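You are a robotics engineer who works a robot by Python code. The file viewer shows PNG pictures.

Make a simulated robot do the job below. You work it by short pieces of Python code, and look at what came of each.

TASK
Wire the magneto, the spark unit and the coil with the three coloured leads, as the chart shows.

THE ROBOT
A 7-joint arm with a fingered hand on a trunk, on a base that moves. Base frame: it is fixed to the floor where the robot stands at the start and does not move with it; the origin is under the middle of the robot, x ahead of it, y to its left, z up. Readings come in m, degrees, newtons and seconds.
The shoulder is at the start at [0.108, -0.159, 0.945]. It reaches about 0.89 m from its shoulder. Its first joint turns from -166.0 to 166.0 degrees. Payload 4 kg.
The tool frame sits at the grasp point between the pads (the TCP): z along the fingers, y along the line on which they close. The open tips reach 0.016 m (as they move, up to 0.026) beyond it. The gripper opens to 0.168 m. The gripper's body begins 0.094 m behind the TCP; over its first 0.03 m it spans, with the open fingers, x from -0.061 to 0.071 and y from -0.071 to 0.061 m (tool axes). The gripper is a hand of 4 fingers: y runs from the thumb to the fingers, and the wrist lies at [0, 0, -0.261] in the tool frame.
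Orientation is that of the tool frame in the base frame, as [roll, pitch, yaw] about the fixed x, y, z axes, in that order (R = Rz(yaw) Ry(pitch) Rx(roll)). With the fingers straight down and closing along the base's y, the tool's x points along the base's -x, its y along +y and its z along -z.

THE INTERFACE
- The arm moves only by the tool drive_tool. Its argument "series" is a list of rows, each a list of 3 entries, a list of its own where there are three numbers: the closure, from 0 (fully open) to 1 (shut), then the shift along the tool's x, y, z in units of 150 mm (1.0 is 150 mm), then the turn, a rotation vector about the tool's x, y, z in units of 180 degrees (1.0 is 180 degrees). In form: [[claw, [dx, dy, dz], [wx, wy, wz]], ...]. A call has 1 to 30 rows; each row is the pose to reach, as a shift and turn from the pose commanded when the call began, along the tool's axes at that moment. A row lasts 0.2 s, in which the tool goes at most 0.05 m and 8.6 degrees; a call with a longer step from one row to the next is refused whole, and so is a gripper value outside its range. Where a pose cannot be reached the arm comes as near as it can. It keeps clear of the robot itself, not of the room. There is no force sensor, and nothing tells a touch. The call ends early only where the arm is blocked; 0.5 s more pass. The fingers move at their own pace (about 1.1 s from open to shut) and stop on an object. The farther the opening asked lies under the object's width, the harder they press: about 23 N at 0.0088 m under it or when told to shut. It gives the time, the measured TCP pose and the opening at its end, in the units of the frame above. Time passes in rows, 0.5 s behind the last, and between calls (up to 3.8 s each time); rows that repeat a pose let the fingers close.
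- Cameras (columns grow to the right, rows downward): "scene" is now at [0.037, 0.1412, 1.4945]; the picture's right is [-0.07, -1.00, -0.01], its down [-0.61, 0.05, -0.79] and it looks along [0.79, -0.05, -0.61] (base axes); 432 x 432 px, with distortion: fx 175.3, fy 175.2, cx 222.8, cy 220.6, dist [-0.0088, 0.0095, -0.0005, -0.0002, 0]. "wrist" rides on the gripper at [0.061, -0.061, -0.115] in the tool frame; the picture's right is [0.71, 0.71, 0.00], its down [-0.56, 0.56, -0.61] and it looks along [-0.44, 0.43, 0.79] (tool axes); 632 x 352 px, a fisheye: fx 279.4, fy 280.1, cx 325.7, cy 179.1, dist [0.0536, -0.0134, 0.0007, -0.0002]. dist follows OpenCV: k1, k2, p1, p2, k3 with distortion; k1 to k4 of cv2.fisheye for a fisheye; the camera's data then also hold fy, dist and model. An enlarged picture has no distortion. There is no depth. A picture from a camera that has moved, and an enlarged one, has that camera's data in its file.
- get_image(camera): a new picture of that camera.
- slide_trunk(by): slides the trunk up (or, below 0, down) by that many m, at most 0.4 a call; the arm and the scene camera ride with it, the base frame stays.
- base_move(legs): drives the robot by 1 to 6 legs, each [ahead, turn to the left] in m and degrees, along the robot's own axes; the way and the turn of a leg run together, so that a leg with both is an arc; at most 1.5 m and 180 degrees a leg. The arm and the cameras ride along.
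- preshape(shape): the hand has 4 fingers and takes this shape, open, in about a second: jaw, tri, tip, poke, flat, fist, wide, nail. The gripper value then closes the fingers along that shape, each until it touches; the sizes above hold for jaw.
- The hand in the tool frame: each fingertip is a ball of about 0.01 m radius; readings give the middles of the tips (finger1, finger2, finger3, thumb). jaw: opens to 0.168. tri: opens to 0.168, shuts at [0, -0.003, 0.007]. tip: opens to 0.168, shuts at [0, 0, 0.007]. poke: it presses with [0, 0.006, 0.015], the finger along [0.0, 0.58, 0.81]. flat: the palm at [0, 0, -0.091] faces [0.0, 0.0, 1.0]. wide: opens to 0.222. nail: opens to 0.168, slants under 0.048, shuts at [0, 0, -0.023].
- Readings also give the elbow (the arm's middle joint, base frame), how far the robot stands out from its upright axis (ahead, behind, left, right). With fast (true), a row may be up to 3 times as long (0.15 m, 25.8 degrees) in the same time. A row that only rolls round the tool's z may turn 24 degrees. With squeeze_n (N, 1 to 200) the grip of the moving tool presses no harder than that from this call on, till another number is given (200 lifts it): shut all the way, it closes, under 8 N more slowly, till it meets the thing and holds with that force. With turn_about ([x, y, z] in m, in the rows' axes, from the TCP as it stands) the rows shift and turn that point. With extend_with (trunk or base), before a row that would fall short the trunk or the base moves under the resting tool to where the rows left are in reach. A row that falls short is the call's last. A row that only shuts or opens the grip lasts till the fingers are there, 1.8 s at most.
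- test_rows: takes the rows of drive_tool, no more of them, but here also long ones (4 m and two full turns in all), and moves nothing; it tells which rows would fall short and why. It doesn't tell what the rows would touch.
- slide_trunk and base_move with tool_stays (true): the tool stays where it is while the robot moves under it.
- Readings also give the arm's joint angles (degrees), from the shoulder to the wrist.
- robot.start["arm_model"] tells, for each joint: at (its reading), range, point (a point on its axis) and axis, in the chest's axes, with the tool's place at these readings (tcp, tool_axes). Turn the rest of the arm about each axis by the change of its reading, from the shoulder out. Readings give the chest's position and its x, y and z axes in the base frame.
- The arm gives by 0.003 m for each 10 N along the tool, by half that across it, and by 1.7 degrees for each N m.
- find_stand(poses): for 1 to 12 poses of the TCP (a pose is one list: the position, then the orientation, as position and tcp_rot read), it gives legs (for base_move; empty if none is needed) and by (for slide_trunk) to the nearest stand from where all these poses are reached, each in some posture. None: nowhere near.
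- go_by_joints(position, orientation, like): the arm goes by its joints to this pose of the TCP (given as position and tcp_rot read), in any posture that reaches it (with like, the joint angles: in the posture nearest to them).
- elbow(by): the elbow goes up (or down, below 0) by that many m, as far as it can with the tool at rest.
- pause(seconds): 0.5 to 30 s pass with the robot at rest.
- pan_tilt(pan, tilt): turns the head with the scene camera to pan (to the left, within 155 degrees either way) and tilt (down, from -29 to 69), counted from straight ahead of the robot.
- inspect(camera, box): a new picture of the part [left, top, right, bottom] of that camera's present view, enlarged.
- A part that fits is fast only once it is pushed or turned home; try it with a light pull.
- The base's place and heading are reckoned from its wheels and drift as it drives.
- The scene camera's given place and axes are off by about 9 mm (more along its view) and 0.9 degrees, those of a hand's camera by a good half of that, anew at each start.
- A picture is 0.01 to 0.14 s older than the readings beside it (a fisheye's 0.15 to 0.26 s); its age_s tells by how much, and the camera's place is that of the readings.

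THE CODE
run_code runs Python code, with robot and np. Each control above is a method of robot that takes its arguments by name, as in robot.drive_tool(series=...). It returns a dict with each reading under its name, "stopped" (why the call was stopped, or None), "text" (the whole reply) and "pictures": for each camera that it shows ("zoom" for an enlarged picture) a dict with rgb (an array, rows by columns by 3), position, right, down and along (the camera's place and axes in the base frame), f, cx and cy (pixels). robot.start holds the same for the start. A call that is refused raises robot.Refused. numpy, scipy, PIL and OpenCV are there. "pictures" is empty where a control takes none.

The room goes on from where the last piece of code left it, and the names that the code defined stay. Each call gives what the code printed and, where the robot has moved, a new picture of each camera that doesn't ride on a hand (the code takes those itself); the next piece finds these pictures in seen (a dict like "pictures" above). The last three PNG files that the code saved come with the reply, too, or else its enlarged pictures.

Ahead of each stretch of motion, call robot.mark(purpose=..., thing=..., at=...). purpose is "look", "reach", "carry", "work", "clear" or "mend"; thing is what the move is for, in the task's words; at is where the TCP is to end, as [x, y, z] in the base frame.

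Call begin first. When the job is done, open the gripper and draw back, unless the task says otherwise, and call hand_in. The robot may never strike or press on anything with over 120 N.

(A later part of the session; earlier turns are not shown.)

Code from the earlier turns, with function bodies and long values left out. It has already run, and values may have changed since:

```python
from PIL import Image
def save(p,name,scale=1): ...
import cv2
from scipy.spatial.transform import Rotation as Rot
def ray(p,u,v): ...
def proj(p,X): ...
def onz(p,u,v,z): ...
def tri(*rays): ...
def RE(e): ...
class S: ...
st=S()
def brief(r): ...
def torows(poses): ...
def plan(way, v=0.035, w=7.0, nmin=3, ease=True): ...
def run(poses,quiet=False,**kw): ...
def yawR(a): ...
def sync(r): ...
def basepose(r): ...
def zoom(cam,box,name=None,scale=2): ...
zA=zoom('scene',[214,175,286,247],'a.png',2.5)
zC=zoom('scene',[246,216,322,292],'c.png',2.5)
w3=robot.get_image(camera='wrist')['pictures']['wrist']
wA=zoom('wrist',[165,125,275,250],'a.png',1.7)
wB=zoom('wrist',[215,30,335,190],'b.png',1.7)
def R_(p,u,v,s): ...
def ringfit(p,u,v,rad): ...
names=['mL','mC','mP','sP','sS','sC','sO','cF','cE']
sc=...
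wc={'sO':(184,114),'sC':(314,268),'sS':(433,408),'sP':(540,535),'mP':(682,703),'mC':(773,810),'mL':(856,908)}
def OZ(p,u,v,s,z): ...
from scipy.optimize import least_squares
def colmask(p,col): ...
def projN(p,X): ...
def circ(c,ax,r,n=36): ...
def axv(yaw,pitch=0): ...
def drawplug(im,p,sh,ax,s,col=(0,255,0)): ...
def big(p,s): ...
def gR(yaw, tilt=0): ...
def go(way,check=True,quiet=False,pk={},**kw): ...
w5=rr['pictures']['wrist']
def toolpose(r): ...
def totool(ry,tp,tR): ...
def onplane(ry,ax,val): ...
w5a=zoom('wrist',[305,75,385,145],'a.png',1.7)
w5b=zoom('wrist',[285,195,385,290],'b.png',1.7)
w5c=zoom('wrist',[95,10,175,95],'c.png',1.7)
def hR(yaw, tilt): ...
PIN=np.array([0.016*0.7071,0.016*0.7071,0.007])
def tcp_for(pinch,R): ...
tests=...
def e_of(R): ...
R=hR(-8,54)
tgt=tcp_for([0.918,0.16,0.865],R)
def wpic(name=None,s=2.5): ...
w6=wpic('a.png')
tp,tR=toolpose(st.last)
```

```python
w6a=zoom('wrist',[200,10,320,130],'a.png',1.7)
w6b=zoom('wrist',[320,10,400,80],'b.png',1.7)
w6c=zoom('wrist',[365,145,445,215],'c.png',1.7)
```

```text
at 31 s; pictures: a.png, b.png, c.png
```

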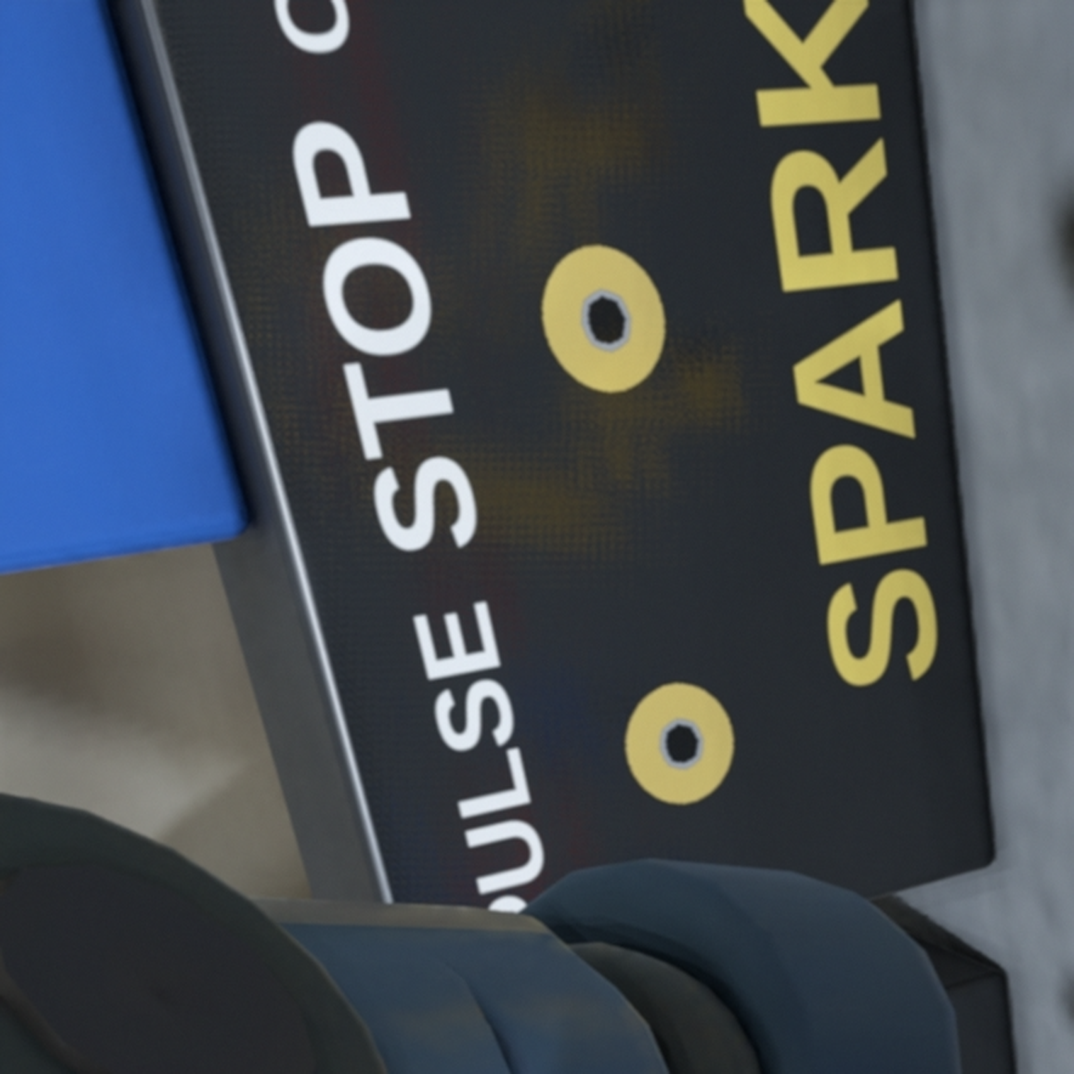

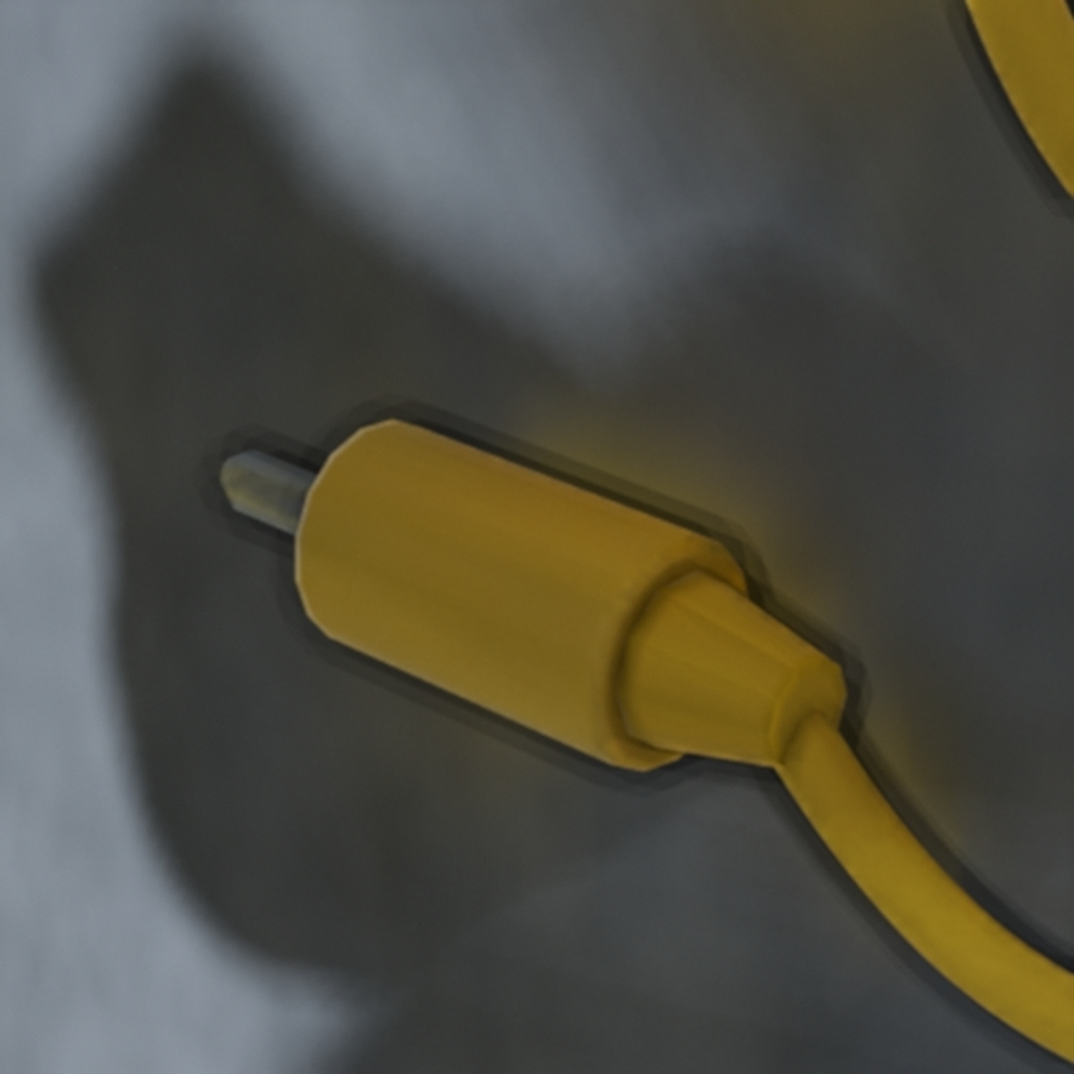

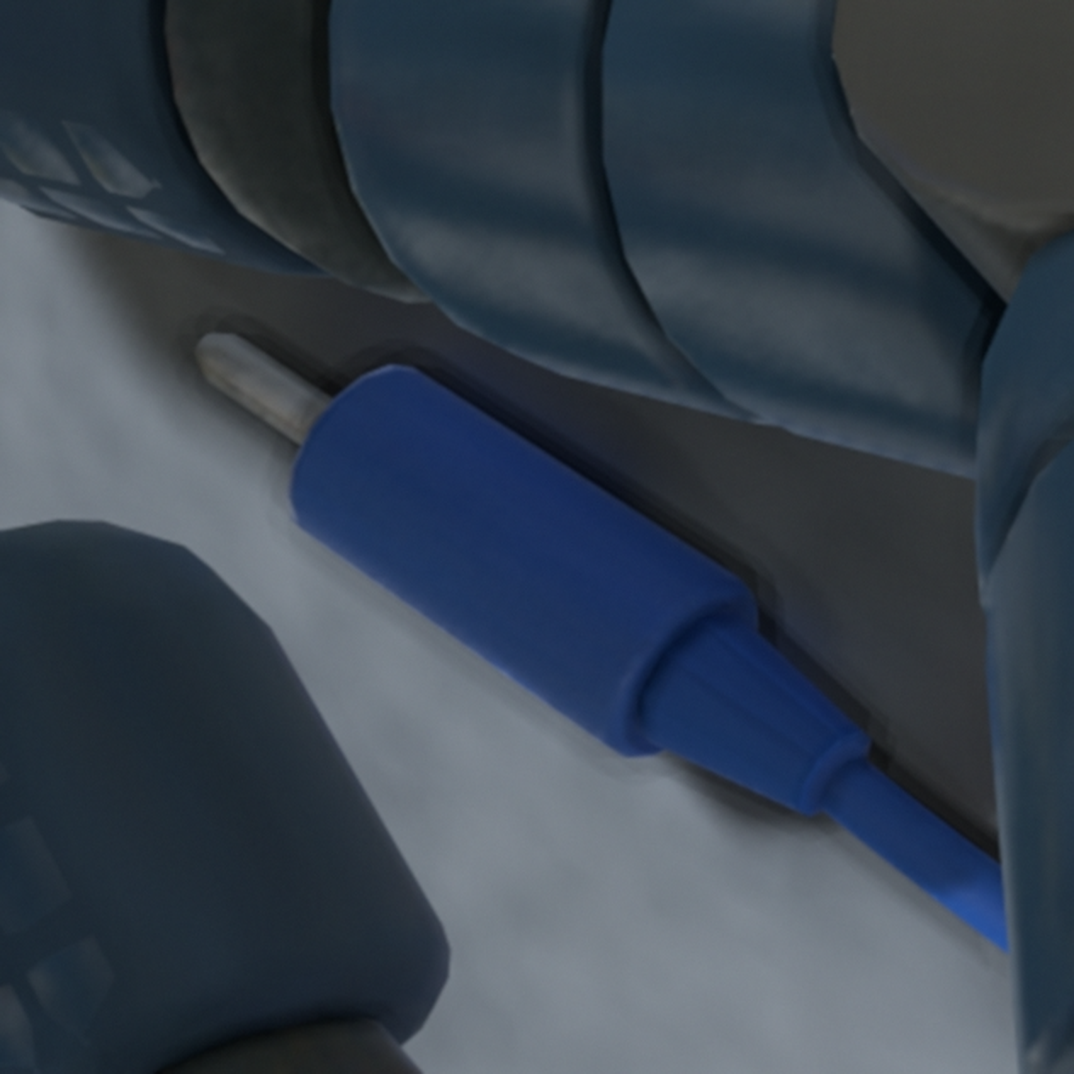

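```python
def camM(p): return np.stack([p['right'],p['down'],p['along']],1)
def ortho(M): u,_,vt=np.linalg.svd(M); return u@vt
VIEWS={}; OBS=[]
def addview(name,p,kind='w',epoch=0): VIEWS[name]=dict(pos=np.array(p['position'],float),M=ortho(camM(p)),kind=kind,epoch=epoch)
def addobs(view,lm,p,u,v,s=1,sig=0.0006):
    o,d=R_(p,u,v,s); OBS.append((view,lm,np.linalg.solve(camM(p),d),sig))
def addring(view,lm,p,u,v,s,rad,sig=0.0004):
    c,e=ringfit(p,u/s,v/s,rad); addobs(view,lm,p,c[0],c[1],1,sig); return c*s
addview('s4',zA,'s'); addview('w3',wA); addview('w5',w5a); addview('w6',w6a)
for n,(p,u,v) in sc.items(): addring('s4',n,p,u,v,2.5,12)
for n,(u,v) in wc.items(): addring('w3',n,wA,u,v,1.7,21,0.0005 if n!='sO' else 0.001)
for n,(u,v) in dict(sP=(593,443),sS=(191,479)).items(): addring('w5',n,w5b,u,v,1.7,50)
addring('w5','sO',w5,574,607,2.5,8,0.0015)
for n,(u,v) in dict(sP=(680,743),sS=(604,318)).items(): addring('w6',n,w6a,u,v,1.7,55)
addobs('s4','spBL',zA,553,654,2.5,.001); addobs('w3','spBL',wA,638,501,1.7,.001); addobs('w6','spBL',w6a,994,863,1.7,.001)
addobs('s4','magBR',zA,505,662,2.5,.001); addobs('w3','magBR',wA,669,541,1.7,.001); addobs('w6','magBR',w6a,1005,972,1.7,.002)
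addobs('s4','magBL',zA,70,724,2.5,.001); addobs('w3','magBL',wA,922,853,1.7,.001); addobs('w6','magBL',w6,811,561,2.5,.002)
for n,a,b in (('r1t',(1018,460),(464,164)),('r1e',(862,469),(535,348)),('r2t',(1073,574),(603,119)),('r2e',(912,584),(664,311)),('y1e',(321,236),(432,847)),('y2e',(436,240),(392,747)),('b1e',(99,398),(671,1003)),('b2e',(218,391),(633,916))):
    addobs('s4',n,zC,*a,2.5,.0012); addobs('w3',n,wB,*b,1.7,.0015)
for n,a in (('r1t',(455,791)),('r1e',(826,777)),('r2t',(251,436)),('r2e',(663,419))): addobs('w5',n,w5c,*a,1.7,.0015)
addobs('w5','b2e',w5a,526,308,1.7,.001); addobs('w5','b2t',w5a,521,924,1.7,.001); addobs('s4','b2t',zC,188,267,2.5,.002)
addobs('w6','y1e',w6b,812,718,1.7,.001); addobs('w6','y1t',w6b,226,477,1.7,.001); addobs('s4','y1t',zC,298,123,2.5,.002)
addobs('w6','b1e',w6c,840,780,1.7,.001); addobs('w6','b1t',w6c,202,345,1.7,.001); addobs('s4','b1t',zC,72,277,2.5,.002)
addobs('s4','y2t',zC,413,126,2.5,.002)
SOCK=names
def solveBA(verbose=True,skip=()):
    obs=[o for o in OBS if o[0] not in skip]
    lms=sorted({o[1] for o in obs}); vs=[v for v in VIEWS if v not in skip]; eps=sorted({VIEWS[v]['epoch'] for v in vs}-{0})
    def unpack(x):
        d={}; i=0
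        d['w']=x[0:6]; d['s']=x[6:12]; d['zt'],d['zs'],d['x0'],d['k']=x[12:16]; i=16
        d['ep']={0:np.zeros(3)}
        for e in eps: d['ep'][e]=x[i:i+3]; i+=3
        d['v']={}
        for v in vs: d['v'][v]=x[i:i+6]; i+=6
        d['L']={l:x[i+3*j:i+3*j+3] for j,l in enumerate(lms)}
        return d
    def vpose(d,v):
        V=VIEWS[v]; m=d[V['kind']]+d['v'][v]; pos=V['pos']+V['M']@m[:3]; M=V['M']@Rot.from_rotvec(m[3:]).as_matrix()
        e=d['ep'][V['epoch']]; Z=Rot.from_rotvec([0,0,e[2]]).as_matrix(); c=np.array([0.4,0.27,0])
        return Z@(pos-c)+c+[e[0],e[1],0],Z@M
    def res(x):
        d=unpack(x); out=[]; P={v:vpose(d,v) for v in vs}
        for v,l,dc,sig in obs:
            pos,M=P[v]; c=M.T@(d['L'][l]-pos); c/=np.linalg.norm(c); dn=dc/np.linalg.norm(dc); out+=list(np.cross(c,dn)/sig)
        out+=list(d['w'][:3]/0.003)+list(d['w'][3:]/0.006)+list(d['s'][:3]/0.007)+list(d['s'][3:]/0.011)
        for e in eps: out+=list(d['ep'][e]/[0.01,0.01,0.02])
        for v in vs: out+=list(d['v'][v][:3]/0.0004)+list(d['v'][v][3:]/0.0009)
        for l,X in d['L'].items():
            if l in SOCK: out+=[(X[2]-d['zs'])/0.0001,(X[0]-d['x0']-d['k']*(X[1]-0.1))/0.0002]
            elif l in('spBL','magBR','magBL','spBR','coBL'): out+=[(X[2]-d['zt'])/0.0003,(X[0]-d['x0']-d['k']*(X[1]-0.1))/0.001]
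            else: out+=[(X[2]-d['zt']-0.006)/0.0004]
        return np.array(out)
    x=np.zeros(16+3*len(eps)+6*len(vs)+3*len(lms)); x[12:16]=[0.803,0.847,1.053,0.013]; i=16+3*len(eps)+6*len(vs)
    for j,l in enumerate(lms):
        v,_,dc,_=[o for o in obs if o[1]==l][0]; V=VIEWS[v]; D=V['M']@dc; z=0.847 if l in SOCK else 0.807
        x[i+3*j:i+3*j+3]=V['pos']+D*(z-V['pos'][2])/D[2]
    so=least_squares(res,x,loss='soft_l1',f_scale=2,x_scale=0.001); d=unpack(so.x)
    C=np.linalg.inv(so.jac.T@so.jac); sd=np.sqrt(np.diag(C))
    if verbose:
        print('cost',so.cost,'n',len(obs)); print('wrist mount mm',d['w'][:3]*1e3,'+-',sd[:3]*1e3,'deg',np.degrees(d['w'][3:]),'+-',np.degrees(sd[3:6]))
        print('scene mount mm',d['s'][:3]*1e3,'deg',np.degrees(d['s'][3:])); print('zt,zs,x0,k',so.x[12:16],'+-',sd[12:16]); print('epochs',d['ep'])
        for v in vs: print(v,d['v'][v][:3]*1e3,np.degrees(d['v'][v][3:]))
        r=so.fun
        for j,o in enumerate(obs):
            e=np.linalg.norm(r[3*j:3*j+3])
            if e>2: print('  big',o[0],o[1],round(e,1))
    return d
BA=solveBA()
for l,X in BA['L'].items(): print(l,X)
```

```text
cost 18.361518116084472 n 60
wrist mount mm [-0.4261 -1.8368  5.0648] +- [1.3597 0.8939 1.4851] deg [-0.0372 -0.2229 -0.1516] +- [0.1038 0.1547 0.1523]
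scene mount mm [ 0.4463 -5.2935  2.6762] deg [ 0.1591 -0.0602 -0.1283]
zt,zs,x0,k [0.8039 0.8482 1.0565 0.0146] +- [0.0017 0.0017 0.0011 0.0037]
epochs {0: array([0., 0., 0.])}
s4 [ 0.0015 -0.0162  0.0086] [ 0.0011 -0.0004 -0.0009]
w3 [ 0.0881  0.0428 -0.1318] [-0.021  -0.0169  0.0386]
w5 [ 0.1708 -0.1818  0.7669] [ 0.0308  0.0325 -0.0369]
w6 [-0.2775  0.1041 -0.3958] [-0.0099 -0.0195 -0.0048]
b1e [0.9086 0.1988 0.81  ]
b1t [0.9564 0.1911 0.8098]
b2e [0.9029 0.1602 0.8098]
b2t [0.9521 0.154  0.8099]
cE [ 1.0532 -0.1275  0.8482]
cF [ 1.0539 -0.0777  0.8482]
mC [1.0587 0.251  0.8482]
mL [1.0594 0.2989 0.8482]
mP [1.058  0.203  0.8482]
magBL [1.0609 0.3241 0.8039]
magBR [1.0586 0.1765 0.8039]
r1e [ 0.837  -0.0233  0.8098]
r1t [ 0.8307 -0.0724  0.81  ]
r2e [ 0.7983 -0.0183  0.8098]
r2t [ 0.7918 -0.0675  0.8099]
sC [1.0558 0.0437 0.8482]
sO [ 1.055  -0.0022  0.8482]
sP [1.0571 0.1355 0.8481]
sS [1.0564 0.0896 0.8482]
spBL [1.0582 0.1604 0.804 ]
y1e [0.9534 0.1079 0.8099]
y1t [1.0022 0.0964 0.8099]
y2e [0.9452 0.0698 0.8098]
y2t [0.992  0.0591 0.8099]
at 31 s; pictures: none, as the robot has not moved
```

```python
r=robot.pause(seconds=0.5); brief(r); p=wpic()
tp,tR=toolpose(r); print('cam in tool',tR.inv().apply(p['position']-tp),tR.inv().apply(p['right']),tR.inv().apply(p['down']),tR.inv().apply(p['along']), p['position'])
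def corr(p,d=None,kind='w',view=None):
    d=d or BA; m=d[kind].copy()
    if view: m=m+d['v'][view]
    M=ortho(camM(p)); q=dict(p); q['position']=np.array(p['position'])+M@m[:3]; M2=M@Rot.from_rotvec(m[3:]).as_matrix()
    q['right'],q['down'],q['along']=M2[:,0],M2[:,1],M2[:,2]; return q
def sphere_outline(p,c,rad):
    v=c-p['position']; D=np.linalg.norm(v); v=v/D; return projN(p,circ(p['position']+v*(D-rad**2/D),v,rad*np.sqrt(1-rad**2/D**2),60))
def drawsph(im,p,c,rad,s,col):
    uv=(sphere_outline(p,c,rad)+.5)*s-.5; cv2.polylines(im,[(uv*16).astype(np.int32)],True,col,1,cv2.LINE_AA,4)
w6d=zoom('wrist',[245,85,415,255]); im=big(w6d,1.7)
for t in r['fingertips']:
    drawsph(im,corr(w6d),tp+tR.apply(t),0.01,1.7,(0,255,0)); drawsph(im,w6d,tp+tR.apply(t),0.01,1.7,(255,0,0))
Image.fromarray(im).save('a.png')
```

```text
t 31.2 pos [0.9223, 0.1568, 0.8827] rot [-135.8, 34.8, -128.5] w 0.0383 stopped None
  q [78.6, -130.5, 11.1, 147.8, 39.1, -16.9, -88.5] elbow [0.5808, 0.1393, 1.2763] base [0.4607, 0.2604, -11.5] trunk [-0.509, 0.081]
  tips [[0.0282, -0.0001, 0.0067], [-0.0004, 0.0274, 0.0068], [-0.0283, 0.0002, 0.0067], [-0.0001, -0.0296, 0.0065]]
  err mm [ 0.5951 -2.6793  0.6414] deg [-0.0618  0.0735 -0.0403]
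cam in tool [ 0.0615 -0.0613 -0.116 ] [0.7072 0.7069 0.0007] [-0.5576  0.5585 -0.6143] [-0.4346  0.434   0.7891] [0.8172 0.084  0.951 ]
at 31 s; pictures: scene, a.png
```

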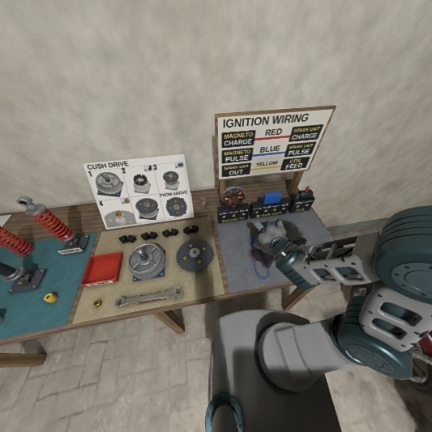

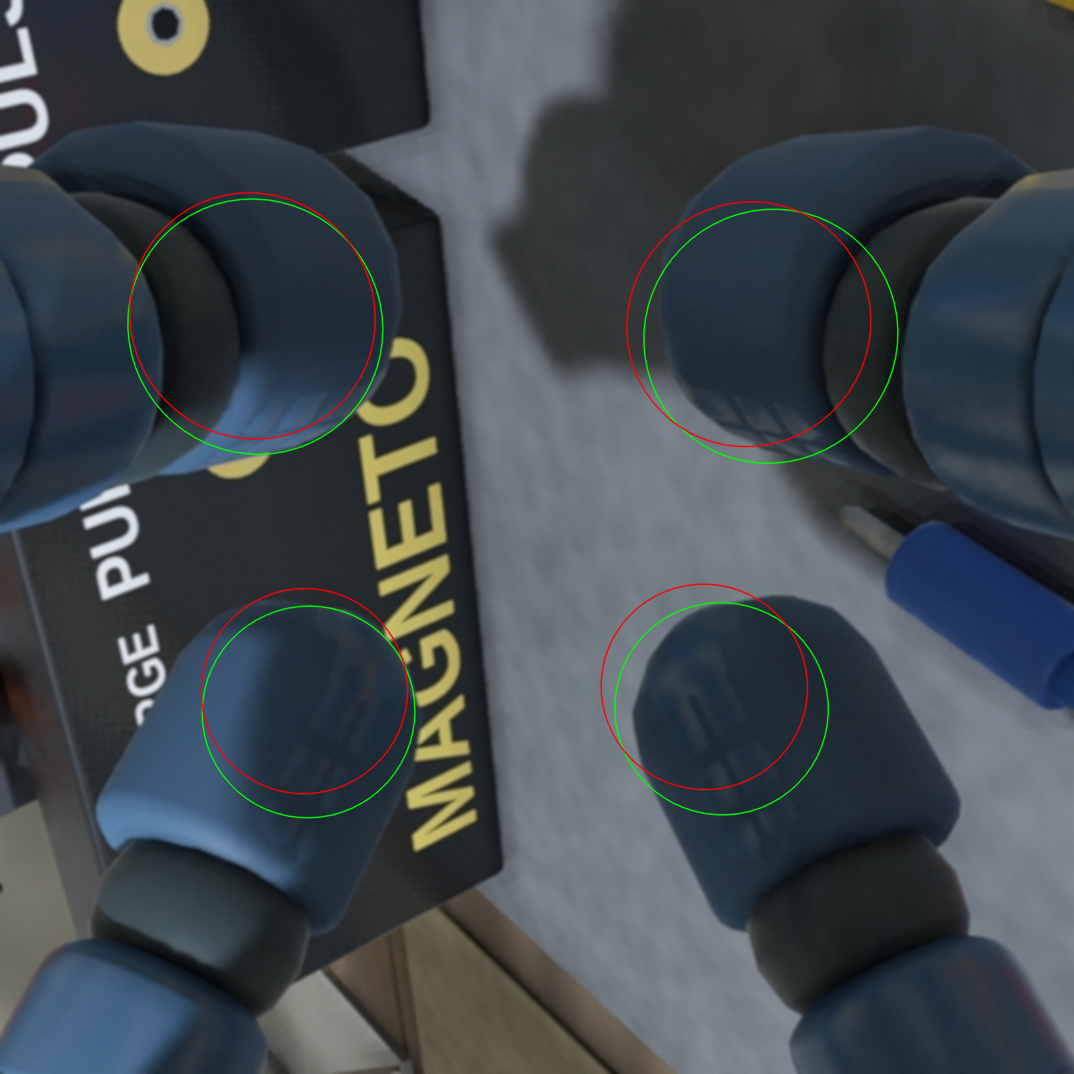

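```python
ks={}
for n,(u,v) in dict(th=(502,306),f1=(1147,313),f3=(570,712),f2=(1078,712)).items():
    u/=2.5;v/=2.5; ks[n]=zoom('wrist',[u-42,v-42,u+42,v+42])
Image.fromarray(np.vstack([np.hstack([ks['th']['rgb'],ks['f1']['rgb']]),np.hstack([ks['f3']['rgb'],ks['f2']['rgb']])])).point(lambda x:min(255,int(x*2))).save('a.png')
```

```text
at 31 s; pictures: a.png
```

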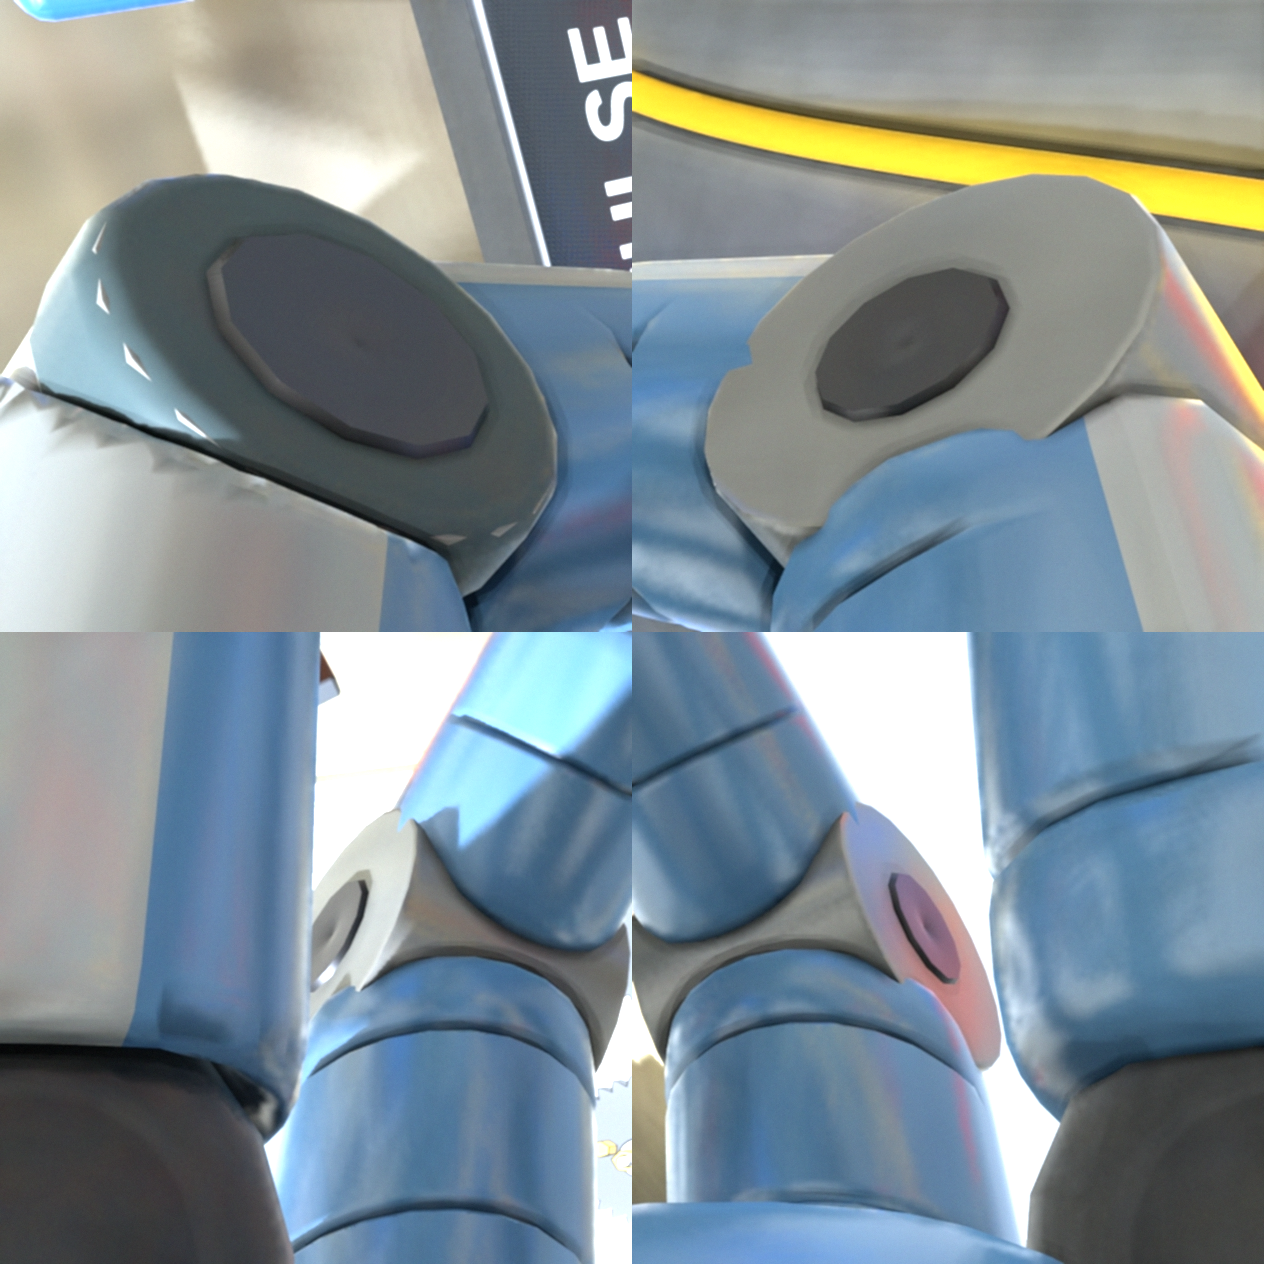

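```python
Tn=np.array([0.0614,-0.0613,-0.1157]); Mn=ortho(np.stack([[0.7071,0.7071,0.0],[-0.5578,0.5578,-0.6145],[-0.4346,0.4346,0.7889]],1))
def dcam(p,u,v,s=1):
    d=np.linalg.solve(camM(p),R_(p,u,v,s)[1]); return d/np.linalg.norm(d)
KN={'th':dcam(ks['th'],357,342),'f1':dcam(ks['f1'],275,342),'f3':dcam(ks['f3'],332,296),'f2':dcam(ks['f2'],296,296)}
# mirror pairs on the fingertip caps (left,right)
MP=[(dcam(w6d,98,808,1.7),dcam(w6d,960,806,1.7)),(dcam(w6d,325,932,1.7),dcam(w6d,735,930,1.7)),(dcam(w6d,422,718,1.7),dcam(w6d,633,712,1.7))]
def mount(m): return Tn+Mn@m[:3], Mn@Rot.from_rotvec(m[3:]).as_matrix()
def fingres(m,k):
    T,M=mount(m); rk,zk,o,ot=k; out=[]
    for n,X in (('f1',[rk,-o,zk]),('f2',[o,rk,zk]),('f3',[-rk,-o,zk]),('th',[ot,-rk,zk])):
        c=M.T@(np.array(X)-T); D=np.linalg.norm(c); out+=list(np.cross(c/D,KN[n])*D/(0.00015 if n!='th' else 0.0004))
    for a,b in MP:
        A=T+M@a*0.165; B=T+M@b*0.165; out.append(((A[0]+A[1])+(B[0]+B[1]))/2*0.7071/0.0002)
    out+=[(o-0.011)/0.003,(ot-o)/0.002]
    return out
import inspect as _i
def solveBA(verbose=True,skip=()):
    obs=[o for o in OBS if o[0] not in skip]
    lms=sorted({o[1] for o in obs}); vs=[v for v in VIEWS if v not in skip]; eps=sorted({VIEWS[v]['epoch'] for v in vs}-{0})
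    def unpack(x):
        d={}
        d['w']=x[0:6]; d['s']=x[6:12]; d['zt'],d['zs'],d['x0'],d['k']=x[12:16]; d['kn']=x[16:20]; i=20
        d['ep']={0:np.zeros(3)}
        for e in eps: d['ep'][e]=x[i:i+3]; i+=3
        d['v']={}
        for v in vs: d['v'][v]=x[i:i+6]; i+=6
        d['L']={l:x[i+3*j:i+3*j+3] for j,l in enumerate(lms)}
        return d
    def vpose(d,v):
        V=VIEWS[v]; m=d[V['kind']]+d['v'][v]; pos=V['pos']+V['M']@m[:3]; M=V['M']@Rot.from_rotvec(m[3:]).as_matrix()
        e=d['ep'][V['epoch']]; Z=Rot.from_rotvec([0,0,e[2]]).as_matrix(); c=np.array([0.9,0.1,0])
        return Z@(pos-c)+c+[e[0],e[1],0],Z@M
    DC=np.array([o[2]/np.linalg.norm(o[2]) for o in obs]); SG=np.array([o[3] for o in obs])
    def res(x):
        d=unpack(x); P={v:vpose(d,v) for v in vs}
        c=np.array([P[o[0]][1].T@(d['L'][o[1]]-P[o[0]][0]) for o in obs]); c/=np.linalg.norm(c,axis=1)[:,None]
        out=list((np.cross(c,DC)/SG[:,None]).ravel())
        out+=fingres(d['w'],d['kn'])
        out+=list(d['w'][:3]/0.004)+list(d['w'][3:]/0.006)+list(d['s'][:3]/0.007)+list(d['s'][3:]/0.011)
        for e in eps: out+=list(d['ep'][e]/[0.01,0.01,0.02])
        for v in vs: out+=list(d['v'][v][:3]/0.0004)+list(d['v'][v][3:]/0.0009)
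        for l,X in d['L'].items():
            if l in SOCK: out+=[(X[2]-d['zs'])/0.0001,(X[0]-d['x0']-d['k']*(X[1]-0.1))/0.0002]
            elif l in('spBL','magBR','magBL','spBR','coBL'): out+=[(X[2]-d['zt'])/0.0003,(X[0]-d['x0']-d['k']*(X[1]-0.1))/0.001]
            else: out+=[(X[2]-d['zt']-0.006)/0.0004]
        return np.array(out)
    i=20+3*len(eps)+6*len(vs); x=np.zeros(i+3*len(lms)); x[12:20]=[0.803,0.847,1.053,0.013,0.066,-0.042,0.011,0.011]
    for j,l in enumerate(lms):
        v,_,dc,_=[o for o in obs if o[1]==l][0]; V=VIEWS[v]; D=V['M']@dc; z=0.847 if l in SOCK else 0.807
        x[i+3*j:i+3*j+3]=V['pos']+D*(z-V['pos'][2])/D[2]
    so=least_squares(res,x,loss='soft_l1',f_scale=2,x_scale=0.001); d=unpack(so.x)
    C=np.linalg.inv(so.jac.T@so.jac); sd=np.sqrt(np.diag(C))
    if verbose:
        print('cost',so.cost,'n',len(obs)); print('wrist mount mm',d['w'][:3]*1e3,'+-',sd[:3]*1e3,'deg',np.degrees(d['w'][3:]),'+-',np.degrees(sd[3:6]))
        print('scene mount mm',d['s'][:3]*1e3,'deg',np.degrees(d['s'][3:])); print('zt,zs,x0,k',so.x[12:16],'+-',sd[12:16]); print('epochs',d['ep'],'kn',d['kn'])
        for v in vs: print(v,d['v'][v][:3]*1e3,np.degrees(d['v'][v][3:]))
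        r=so.fun
        for j,o in enumerate(obs):
            e=np.linalg.norm(r[3*j:3*j+3])
            if e>2: print('  big',o[0],o[1],round(e,1))
        print('fing',np.round(fingres(d['w'],d['kn']),1))
    return d
BA=solveBA()
for l,X in BA['L'].items(): print(l,X)
```

```text
cost 22.210501565226178 n 60
wrist mount mm [-1.6414 -1.751   4.3411] +- [0.2621 0.8034 1.0412] deg [-0.0655 -0.147  -0.098 ] +- [0.0998 0.0858 0.086 ]
scene mount mm [ 0.8346 -5.8661  2.942 ] deg [ 0.1588 -0.0283 -0.1038]
zt,zs,x0,k [0.805  0.8493 1.056  0.0152] +- [0.0009 0.0009 0.0008 0.0028]
epochs {0: array([0., 0., 0.])} kn [ 0.0624 -0.0429  0.0111  0.0111]
s4 [ 0.0027 -0.0177  0.0094] [ 0.0011 -0.0002 -0.0007]
w3 [ 0.2003  0.0534 -0.0835] [-0.0201 -0.002   0.0435]
w5 [ 0.2956 -0.043   0.7414] [ 0.0218  0.0443 -0.053 ]
w6 [-0.2157 -0.0472 -0.5232] [ 0.0026 -0.018  -0.0016]
fing [-0.6 -0.3  0.2 -0.3  0.9 -0.3  0.5  0.7 -0.1  1.1 -1.8  0.1 -0.6  0.5
 -0.6  0.   0. ]
b1e [0.9084 0.1983 0.8111]
b1t [0.9563 0.1906 0.811 ]
b2e [0.9026 0.1596 0.811 ]
b2t [0.9517 0.1534 0.811 ]
cE [ 1.0526 -0.1276  0.8493]
cF [ 1.0533 -0.0779  0.8493]
mC [1.0583 0.2503 0.8493]
mL [1.059  0.2981 0.8493]
mP [1.0576 0.2024 0.8493]
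magBL [1.0605 0.3234 0.805 ]
magBR [1.0581 0.1759 0.805 ]
r1e [ 0.8368 -0.0235  0.8109]
r1t [ 0.8306 -0.0725  0.8111]
r2e [ 0.7982 -0.0185  0.8109]
r2t [ 0.7917 -0.0676  0.811 ]
sC [1.0552 0.0433 0.8493]
sO [ 1.0544 -0.0026  0.8493]
sP [1.0566 0.135  0.8492]
sS [1.0559 0.0891 0.8493]
spBL [1.0578 0.1598 0.8051]
y1e [0.9532 0.1073 0.811 ]
y1t [1.0019 0.0959 0.811 ]
y2e [0.9449 0.0694 0.8109]
y2t [0.9916 0.0587 0.811 ]
at 31 s; pictures: none, as the robot has not moved
```

```python
PL=dict(a=0.006,L=0.026,pin=0.014,rel=0.010)
def plugfrom(n):
    t,e=BA['L'][n+'t'],BA['L'][n+'e']; ax=t-e; ax[2]=0; ax/=np.linalg.norm(ax); return e+ax*(PL['L']+PL['rel']),ax
def drawplug(im,p,sh,ax,s,col=(0,255,0)):
    for pts in (np.vstack([circ(sh,ax,PL['a']),circ(sh-ax*PL['L'],ax,PL['a'])]),np.vstack([circ(sh,ax,0.002),circ(sh+ax*(PL['pin']-0.002),ax,0.002),circ(sh+ax*(PL['pin']-0.0006),ax,0.0014),[sh+ax*PL['pin']]]),np.vstack([circ(sh-ax*PL['L'],ax,0.0045),circ(sh-ax*(PL['L']+PL['rel']),ax,0.003)]),circ(sh-ax*PL['L'],ax,PL['a'])):
        uv=(projN(p,pts)+.5)*s-.5; h=cv2.convexHull((uv*16).astype(np.int32)); cv2.polylines(im,[h],True,col,1,cv2.LINE_AA,4)
ims=[]
for p,v,n in ((w5a,'w5','b2'),(w6b,'w6','y1'),(w6c,'w6','b1'),(w5c,'w5','r2')):
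    im=big(p,1); sh,ax=plugfrom(n); drawplug(im,corr(p,view=v),sh,ax,1); ims.append(im); print(n,sh,np.degrees(np.arctan2(ax[1],ax[0])))
Image.fromarray(np.vstack([np.hstack(ims[:2]),np.hstack(ims[2:])])).save('a.png')
```

```text
b2 [0.9383 0.1551 0.811 ] -7.189680016627954
y1 [0.9883 0.0991 0.811 ] -13.19903731747386
b1 [0.944  0.1926 0.8111] -9.141746189762065
r2 [ 0.7935 -0.0542  0.8109] -97.5234064012584
at 31 s; pictures: a.png
```

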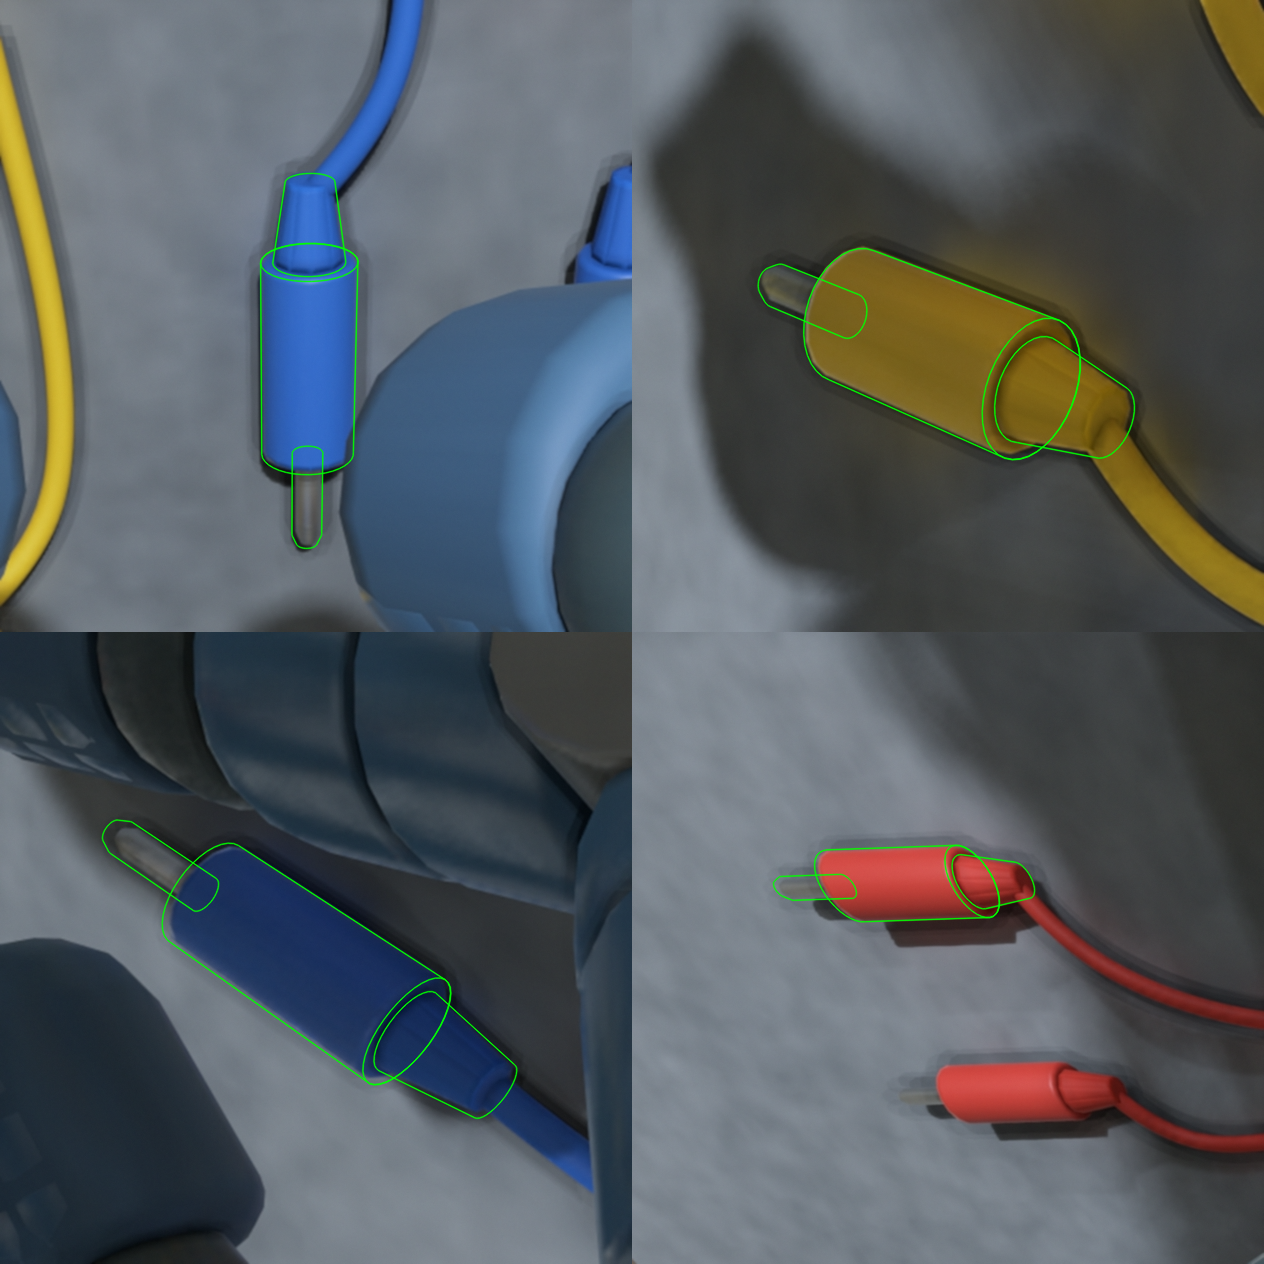

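```python
def toolfromcam(p):
    Rm=ortho(camM(p))@Mn.T; return np.array(p['position'])-Rm@Tn,Rot.from_matrix(Rm)
def resync():
    p=robot.get_image(camera='wrist')['pictures']['wrist']; st.p,st.R=toolfromcam(p); return p
PIN=np.array([0.0147*0.7071,0.0147*0.7071,0.0068])
def yawof(ax): return float(np.degrees(np.arctan2(ax[1],ax[0])))
resync(); print(st.p,e_of(st.R))
sh,ax=plugfrom('b2'); R=hR(yawof(ax),58); pin=sh-ax*0.021; pin[2]=0.8295
tgt=tcp_for(pin,R); print(tgt)
robot.mark(purpose='reach',thing='blue lead plug',at=[float(x) for x in tgt-[0,0,0.015]])
r=go([(tgt,R,0.78)],pk=dict(v=0.02))
```

```text
[0.922  0.1567 0.8829] [-135.74087322222013, 34.796546024545464, -128.47834188206178]
[0.9195 0.1575 0.8456]
NOT RUN would fall short: row 4 (row 4: joint 2, 4 at its end (1 is at the shoulder); short by 0.006 m and 1.0 degrees; the last pose is in reach with the trunk moved by -0.1 m; with extend_with the robot looks for a place from which the rows are in reach)
fingertips at the last pose, as now bent (base frame): [[0.912, 0.138, 0.825], [0.917, 0.177, 0.825], [0.938, 0.176, 0.859], [0.932, 0.135, 0.859]]
at 31 s; pictures: scene
```

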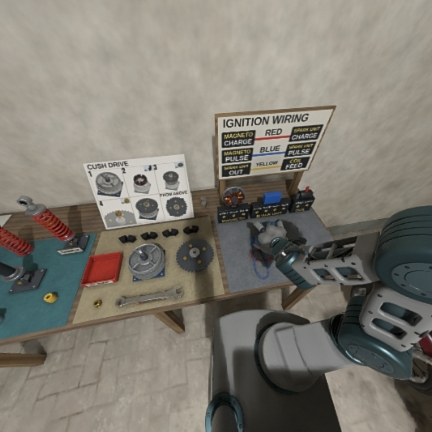

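```python
w7=wpic('a.png'); tp,tR=toolfromcam(w7); print(tp,e_of(tR),'target',tgt,e_of(R))
w7a=zoom('wrist',[285,100,425,240]); im=big(w7a,1.7); drawplug(im,corr(w7a),sh,ax,1.7); Image.fromarray(im).save('b.png')
zD=zoom('scene',[222,205,294,277],'c.png',2.5)
```

```text
[0.922  0.1567 0.8829] [-135.74087322222013, 34.796546024545464, -128.47834188206178] target [0.9195 0.1575 0.8456] [-131.46699062595428, 36.84559088158061, -125.10965822952338]
at 31 s; pictures: a.png, b.png, c.png
```

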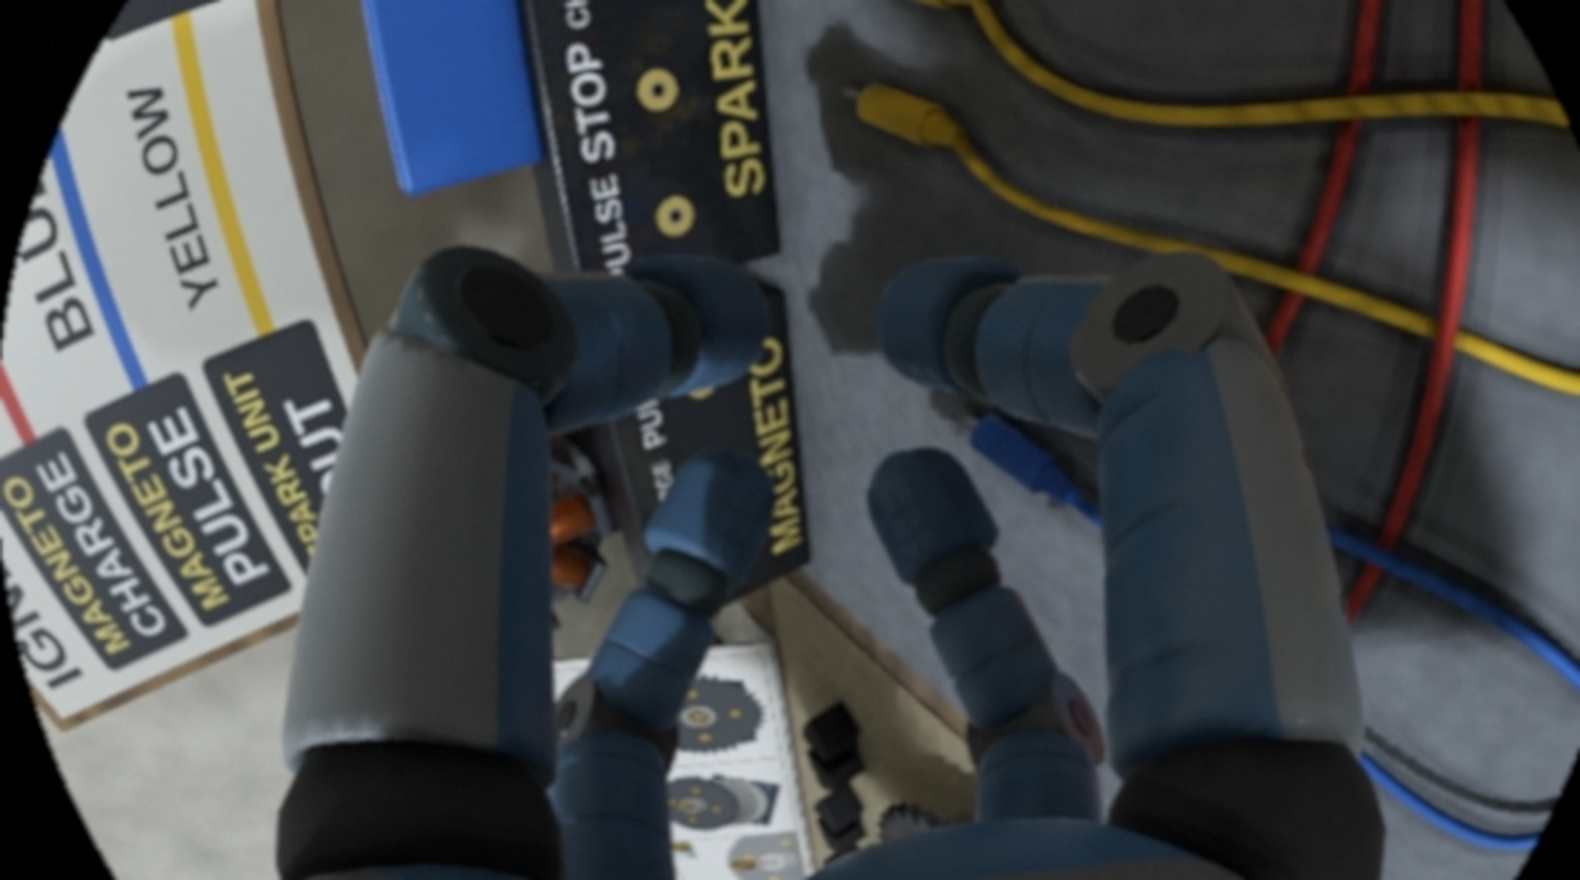

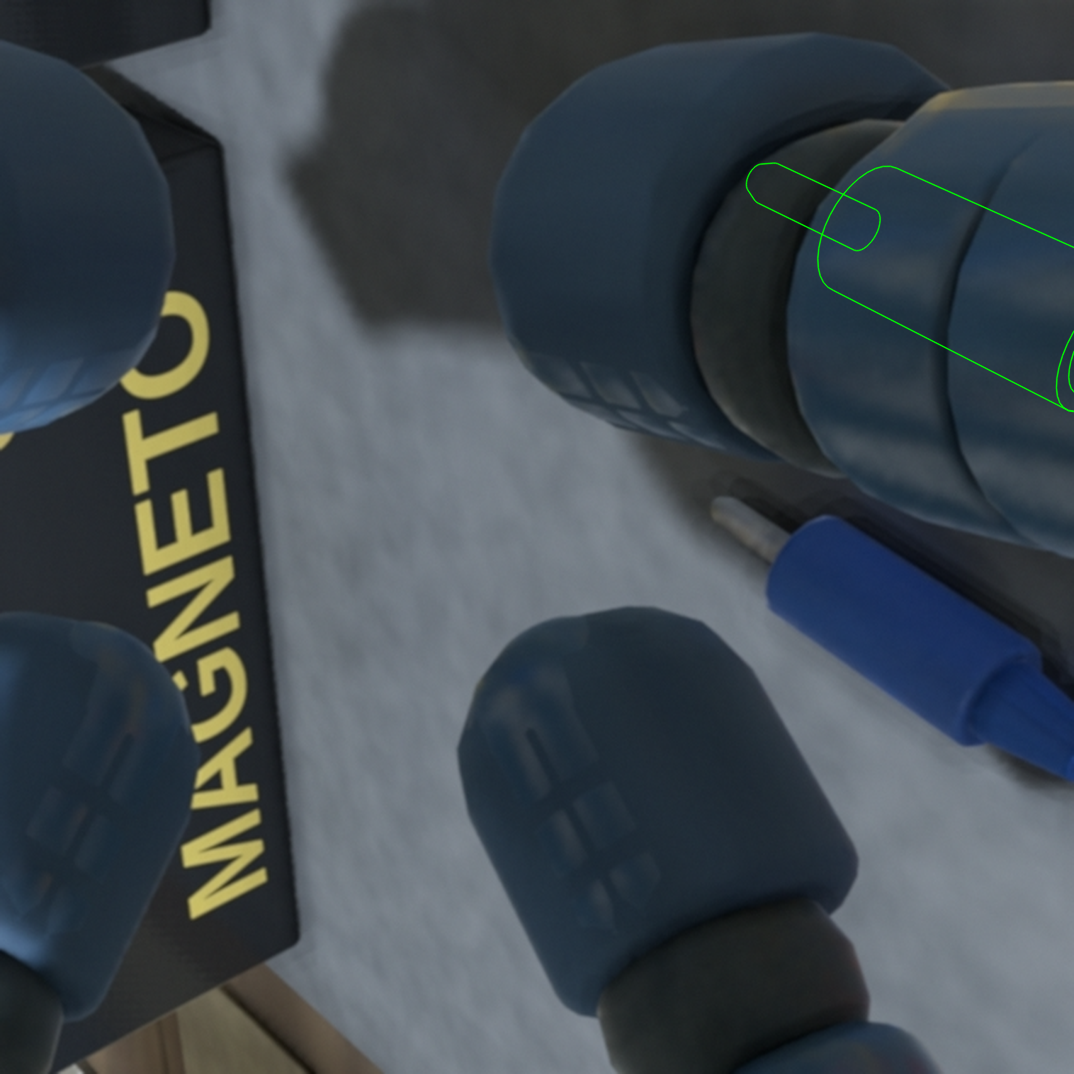

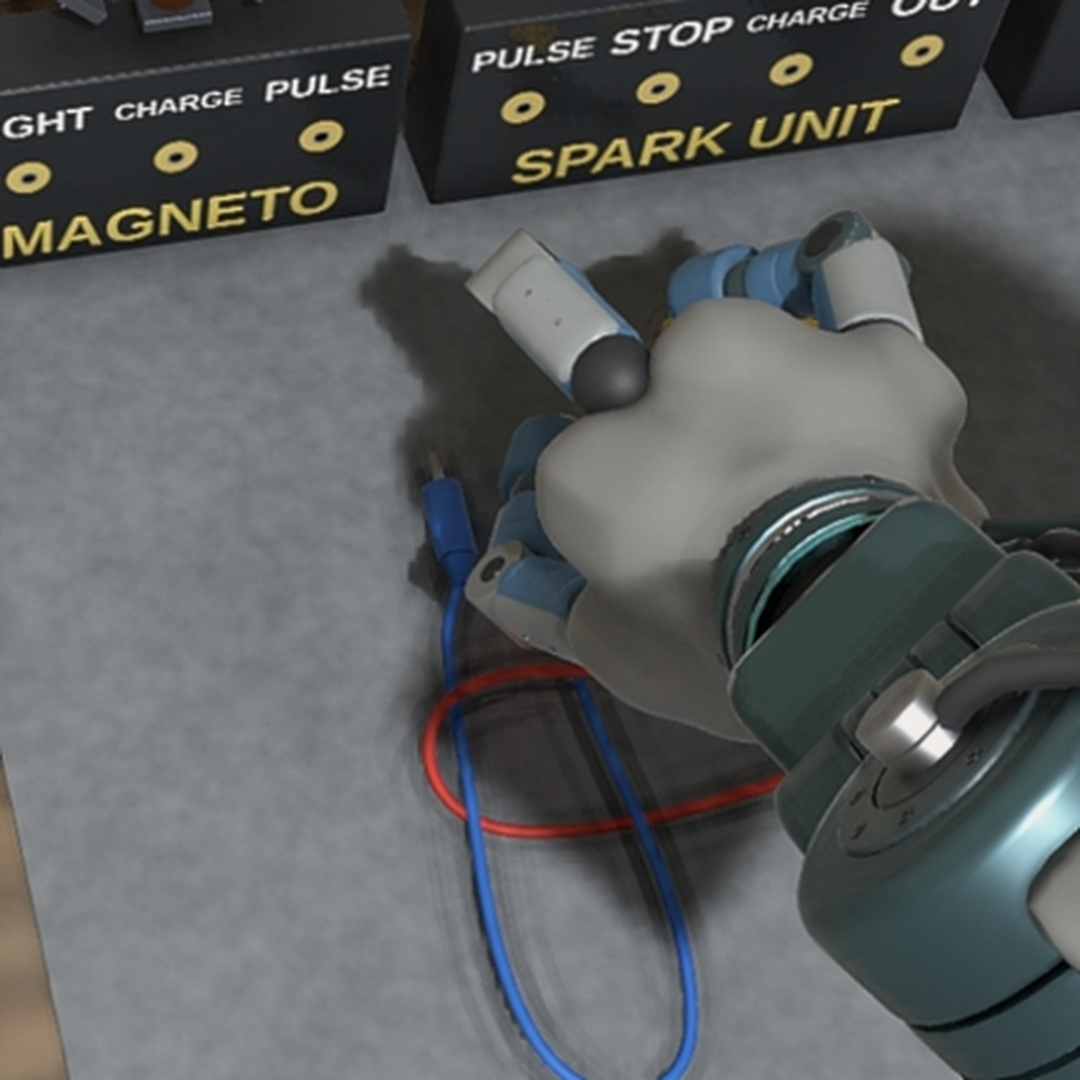

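```python
robot.mark(purpose='reach',thing='blue lead plug',at=[float(x) for x in st.p])
r=robot.base_move(legs=[[-0.11,0]],tool_stays=True); print(r['text'])
```

```text
clock: 34.0
position: [0.9202, 0.1563, 0.8823]
tcp_rot: [-135.7, 34.8, -128.6]
width: 0.0383
shape: jaw
fingertips: [[0.0282, -0.0001, 0.0067], [-0.0004, 0.0274, 0.0068], [-0.0283, 0.0002, 0.0067], [-0.0001, -0.0296, 0.0065]]
joint angles: [69.1, -103.2, 18.4, 132.3, 25.6, -18.6, -107.3]
elbow: [0.5444, 0.1542, 1.2605]
trunk travel left (down, up): [-0.508, 0.082]
robot x, y, heading: [0.3503, 0.2887, -11.9]
stands out: [0.617, 0.261, 0.267, 0.267]
chest position: [0.3516, 0.2844, 1.0234]
chest axes: [[0.9786, -0.2056, 0.0002], [0.2056, 0.9786, 0.0001], [-0.0002, -0.0001, 1.0]]
head pan, tilt: [0.1, 50.1]
at 34 s; pictures: scene
```

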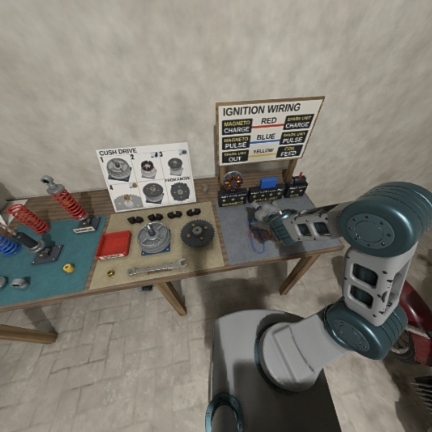

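```python
def zoomat(X,half=30,cam='wrist',base=None,name=None,s=1.7):
    base=base or robot.get_image(camera=cam)['pictures'][cam]
    u,v=proj(corr(base,kind='w' if cam=='wrist' else 's'),X); H,W=base['rgb'].shape[:2]
    u=np.clip(u,half,W-half); v=np.clip(v,half,H-half)
    return zoom(cam,[u-half,v-half,u+half,v+half],name,s)
w8=resync(); print(st.p,e_of(st.R))
w8a=zoom('wrist',[200,10,320,130],'a.png',1.7)
w8b=zoom('wrist',[320,10,400,80],'b.png',1.7)
w8c=zoom('wrist',[365,145,445,215],'c.png',1.7)
```

```text
[0.9195 0.1567 0.8827] [-135.7498158756009, 34.884621882385886, -128.59802765106375]
at 34 s; pictures: a.png, b.png, c.png
```

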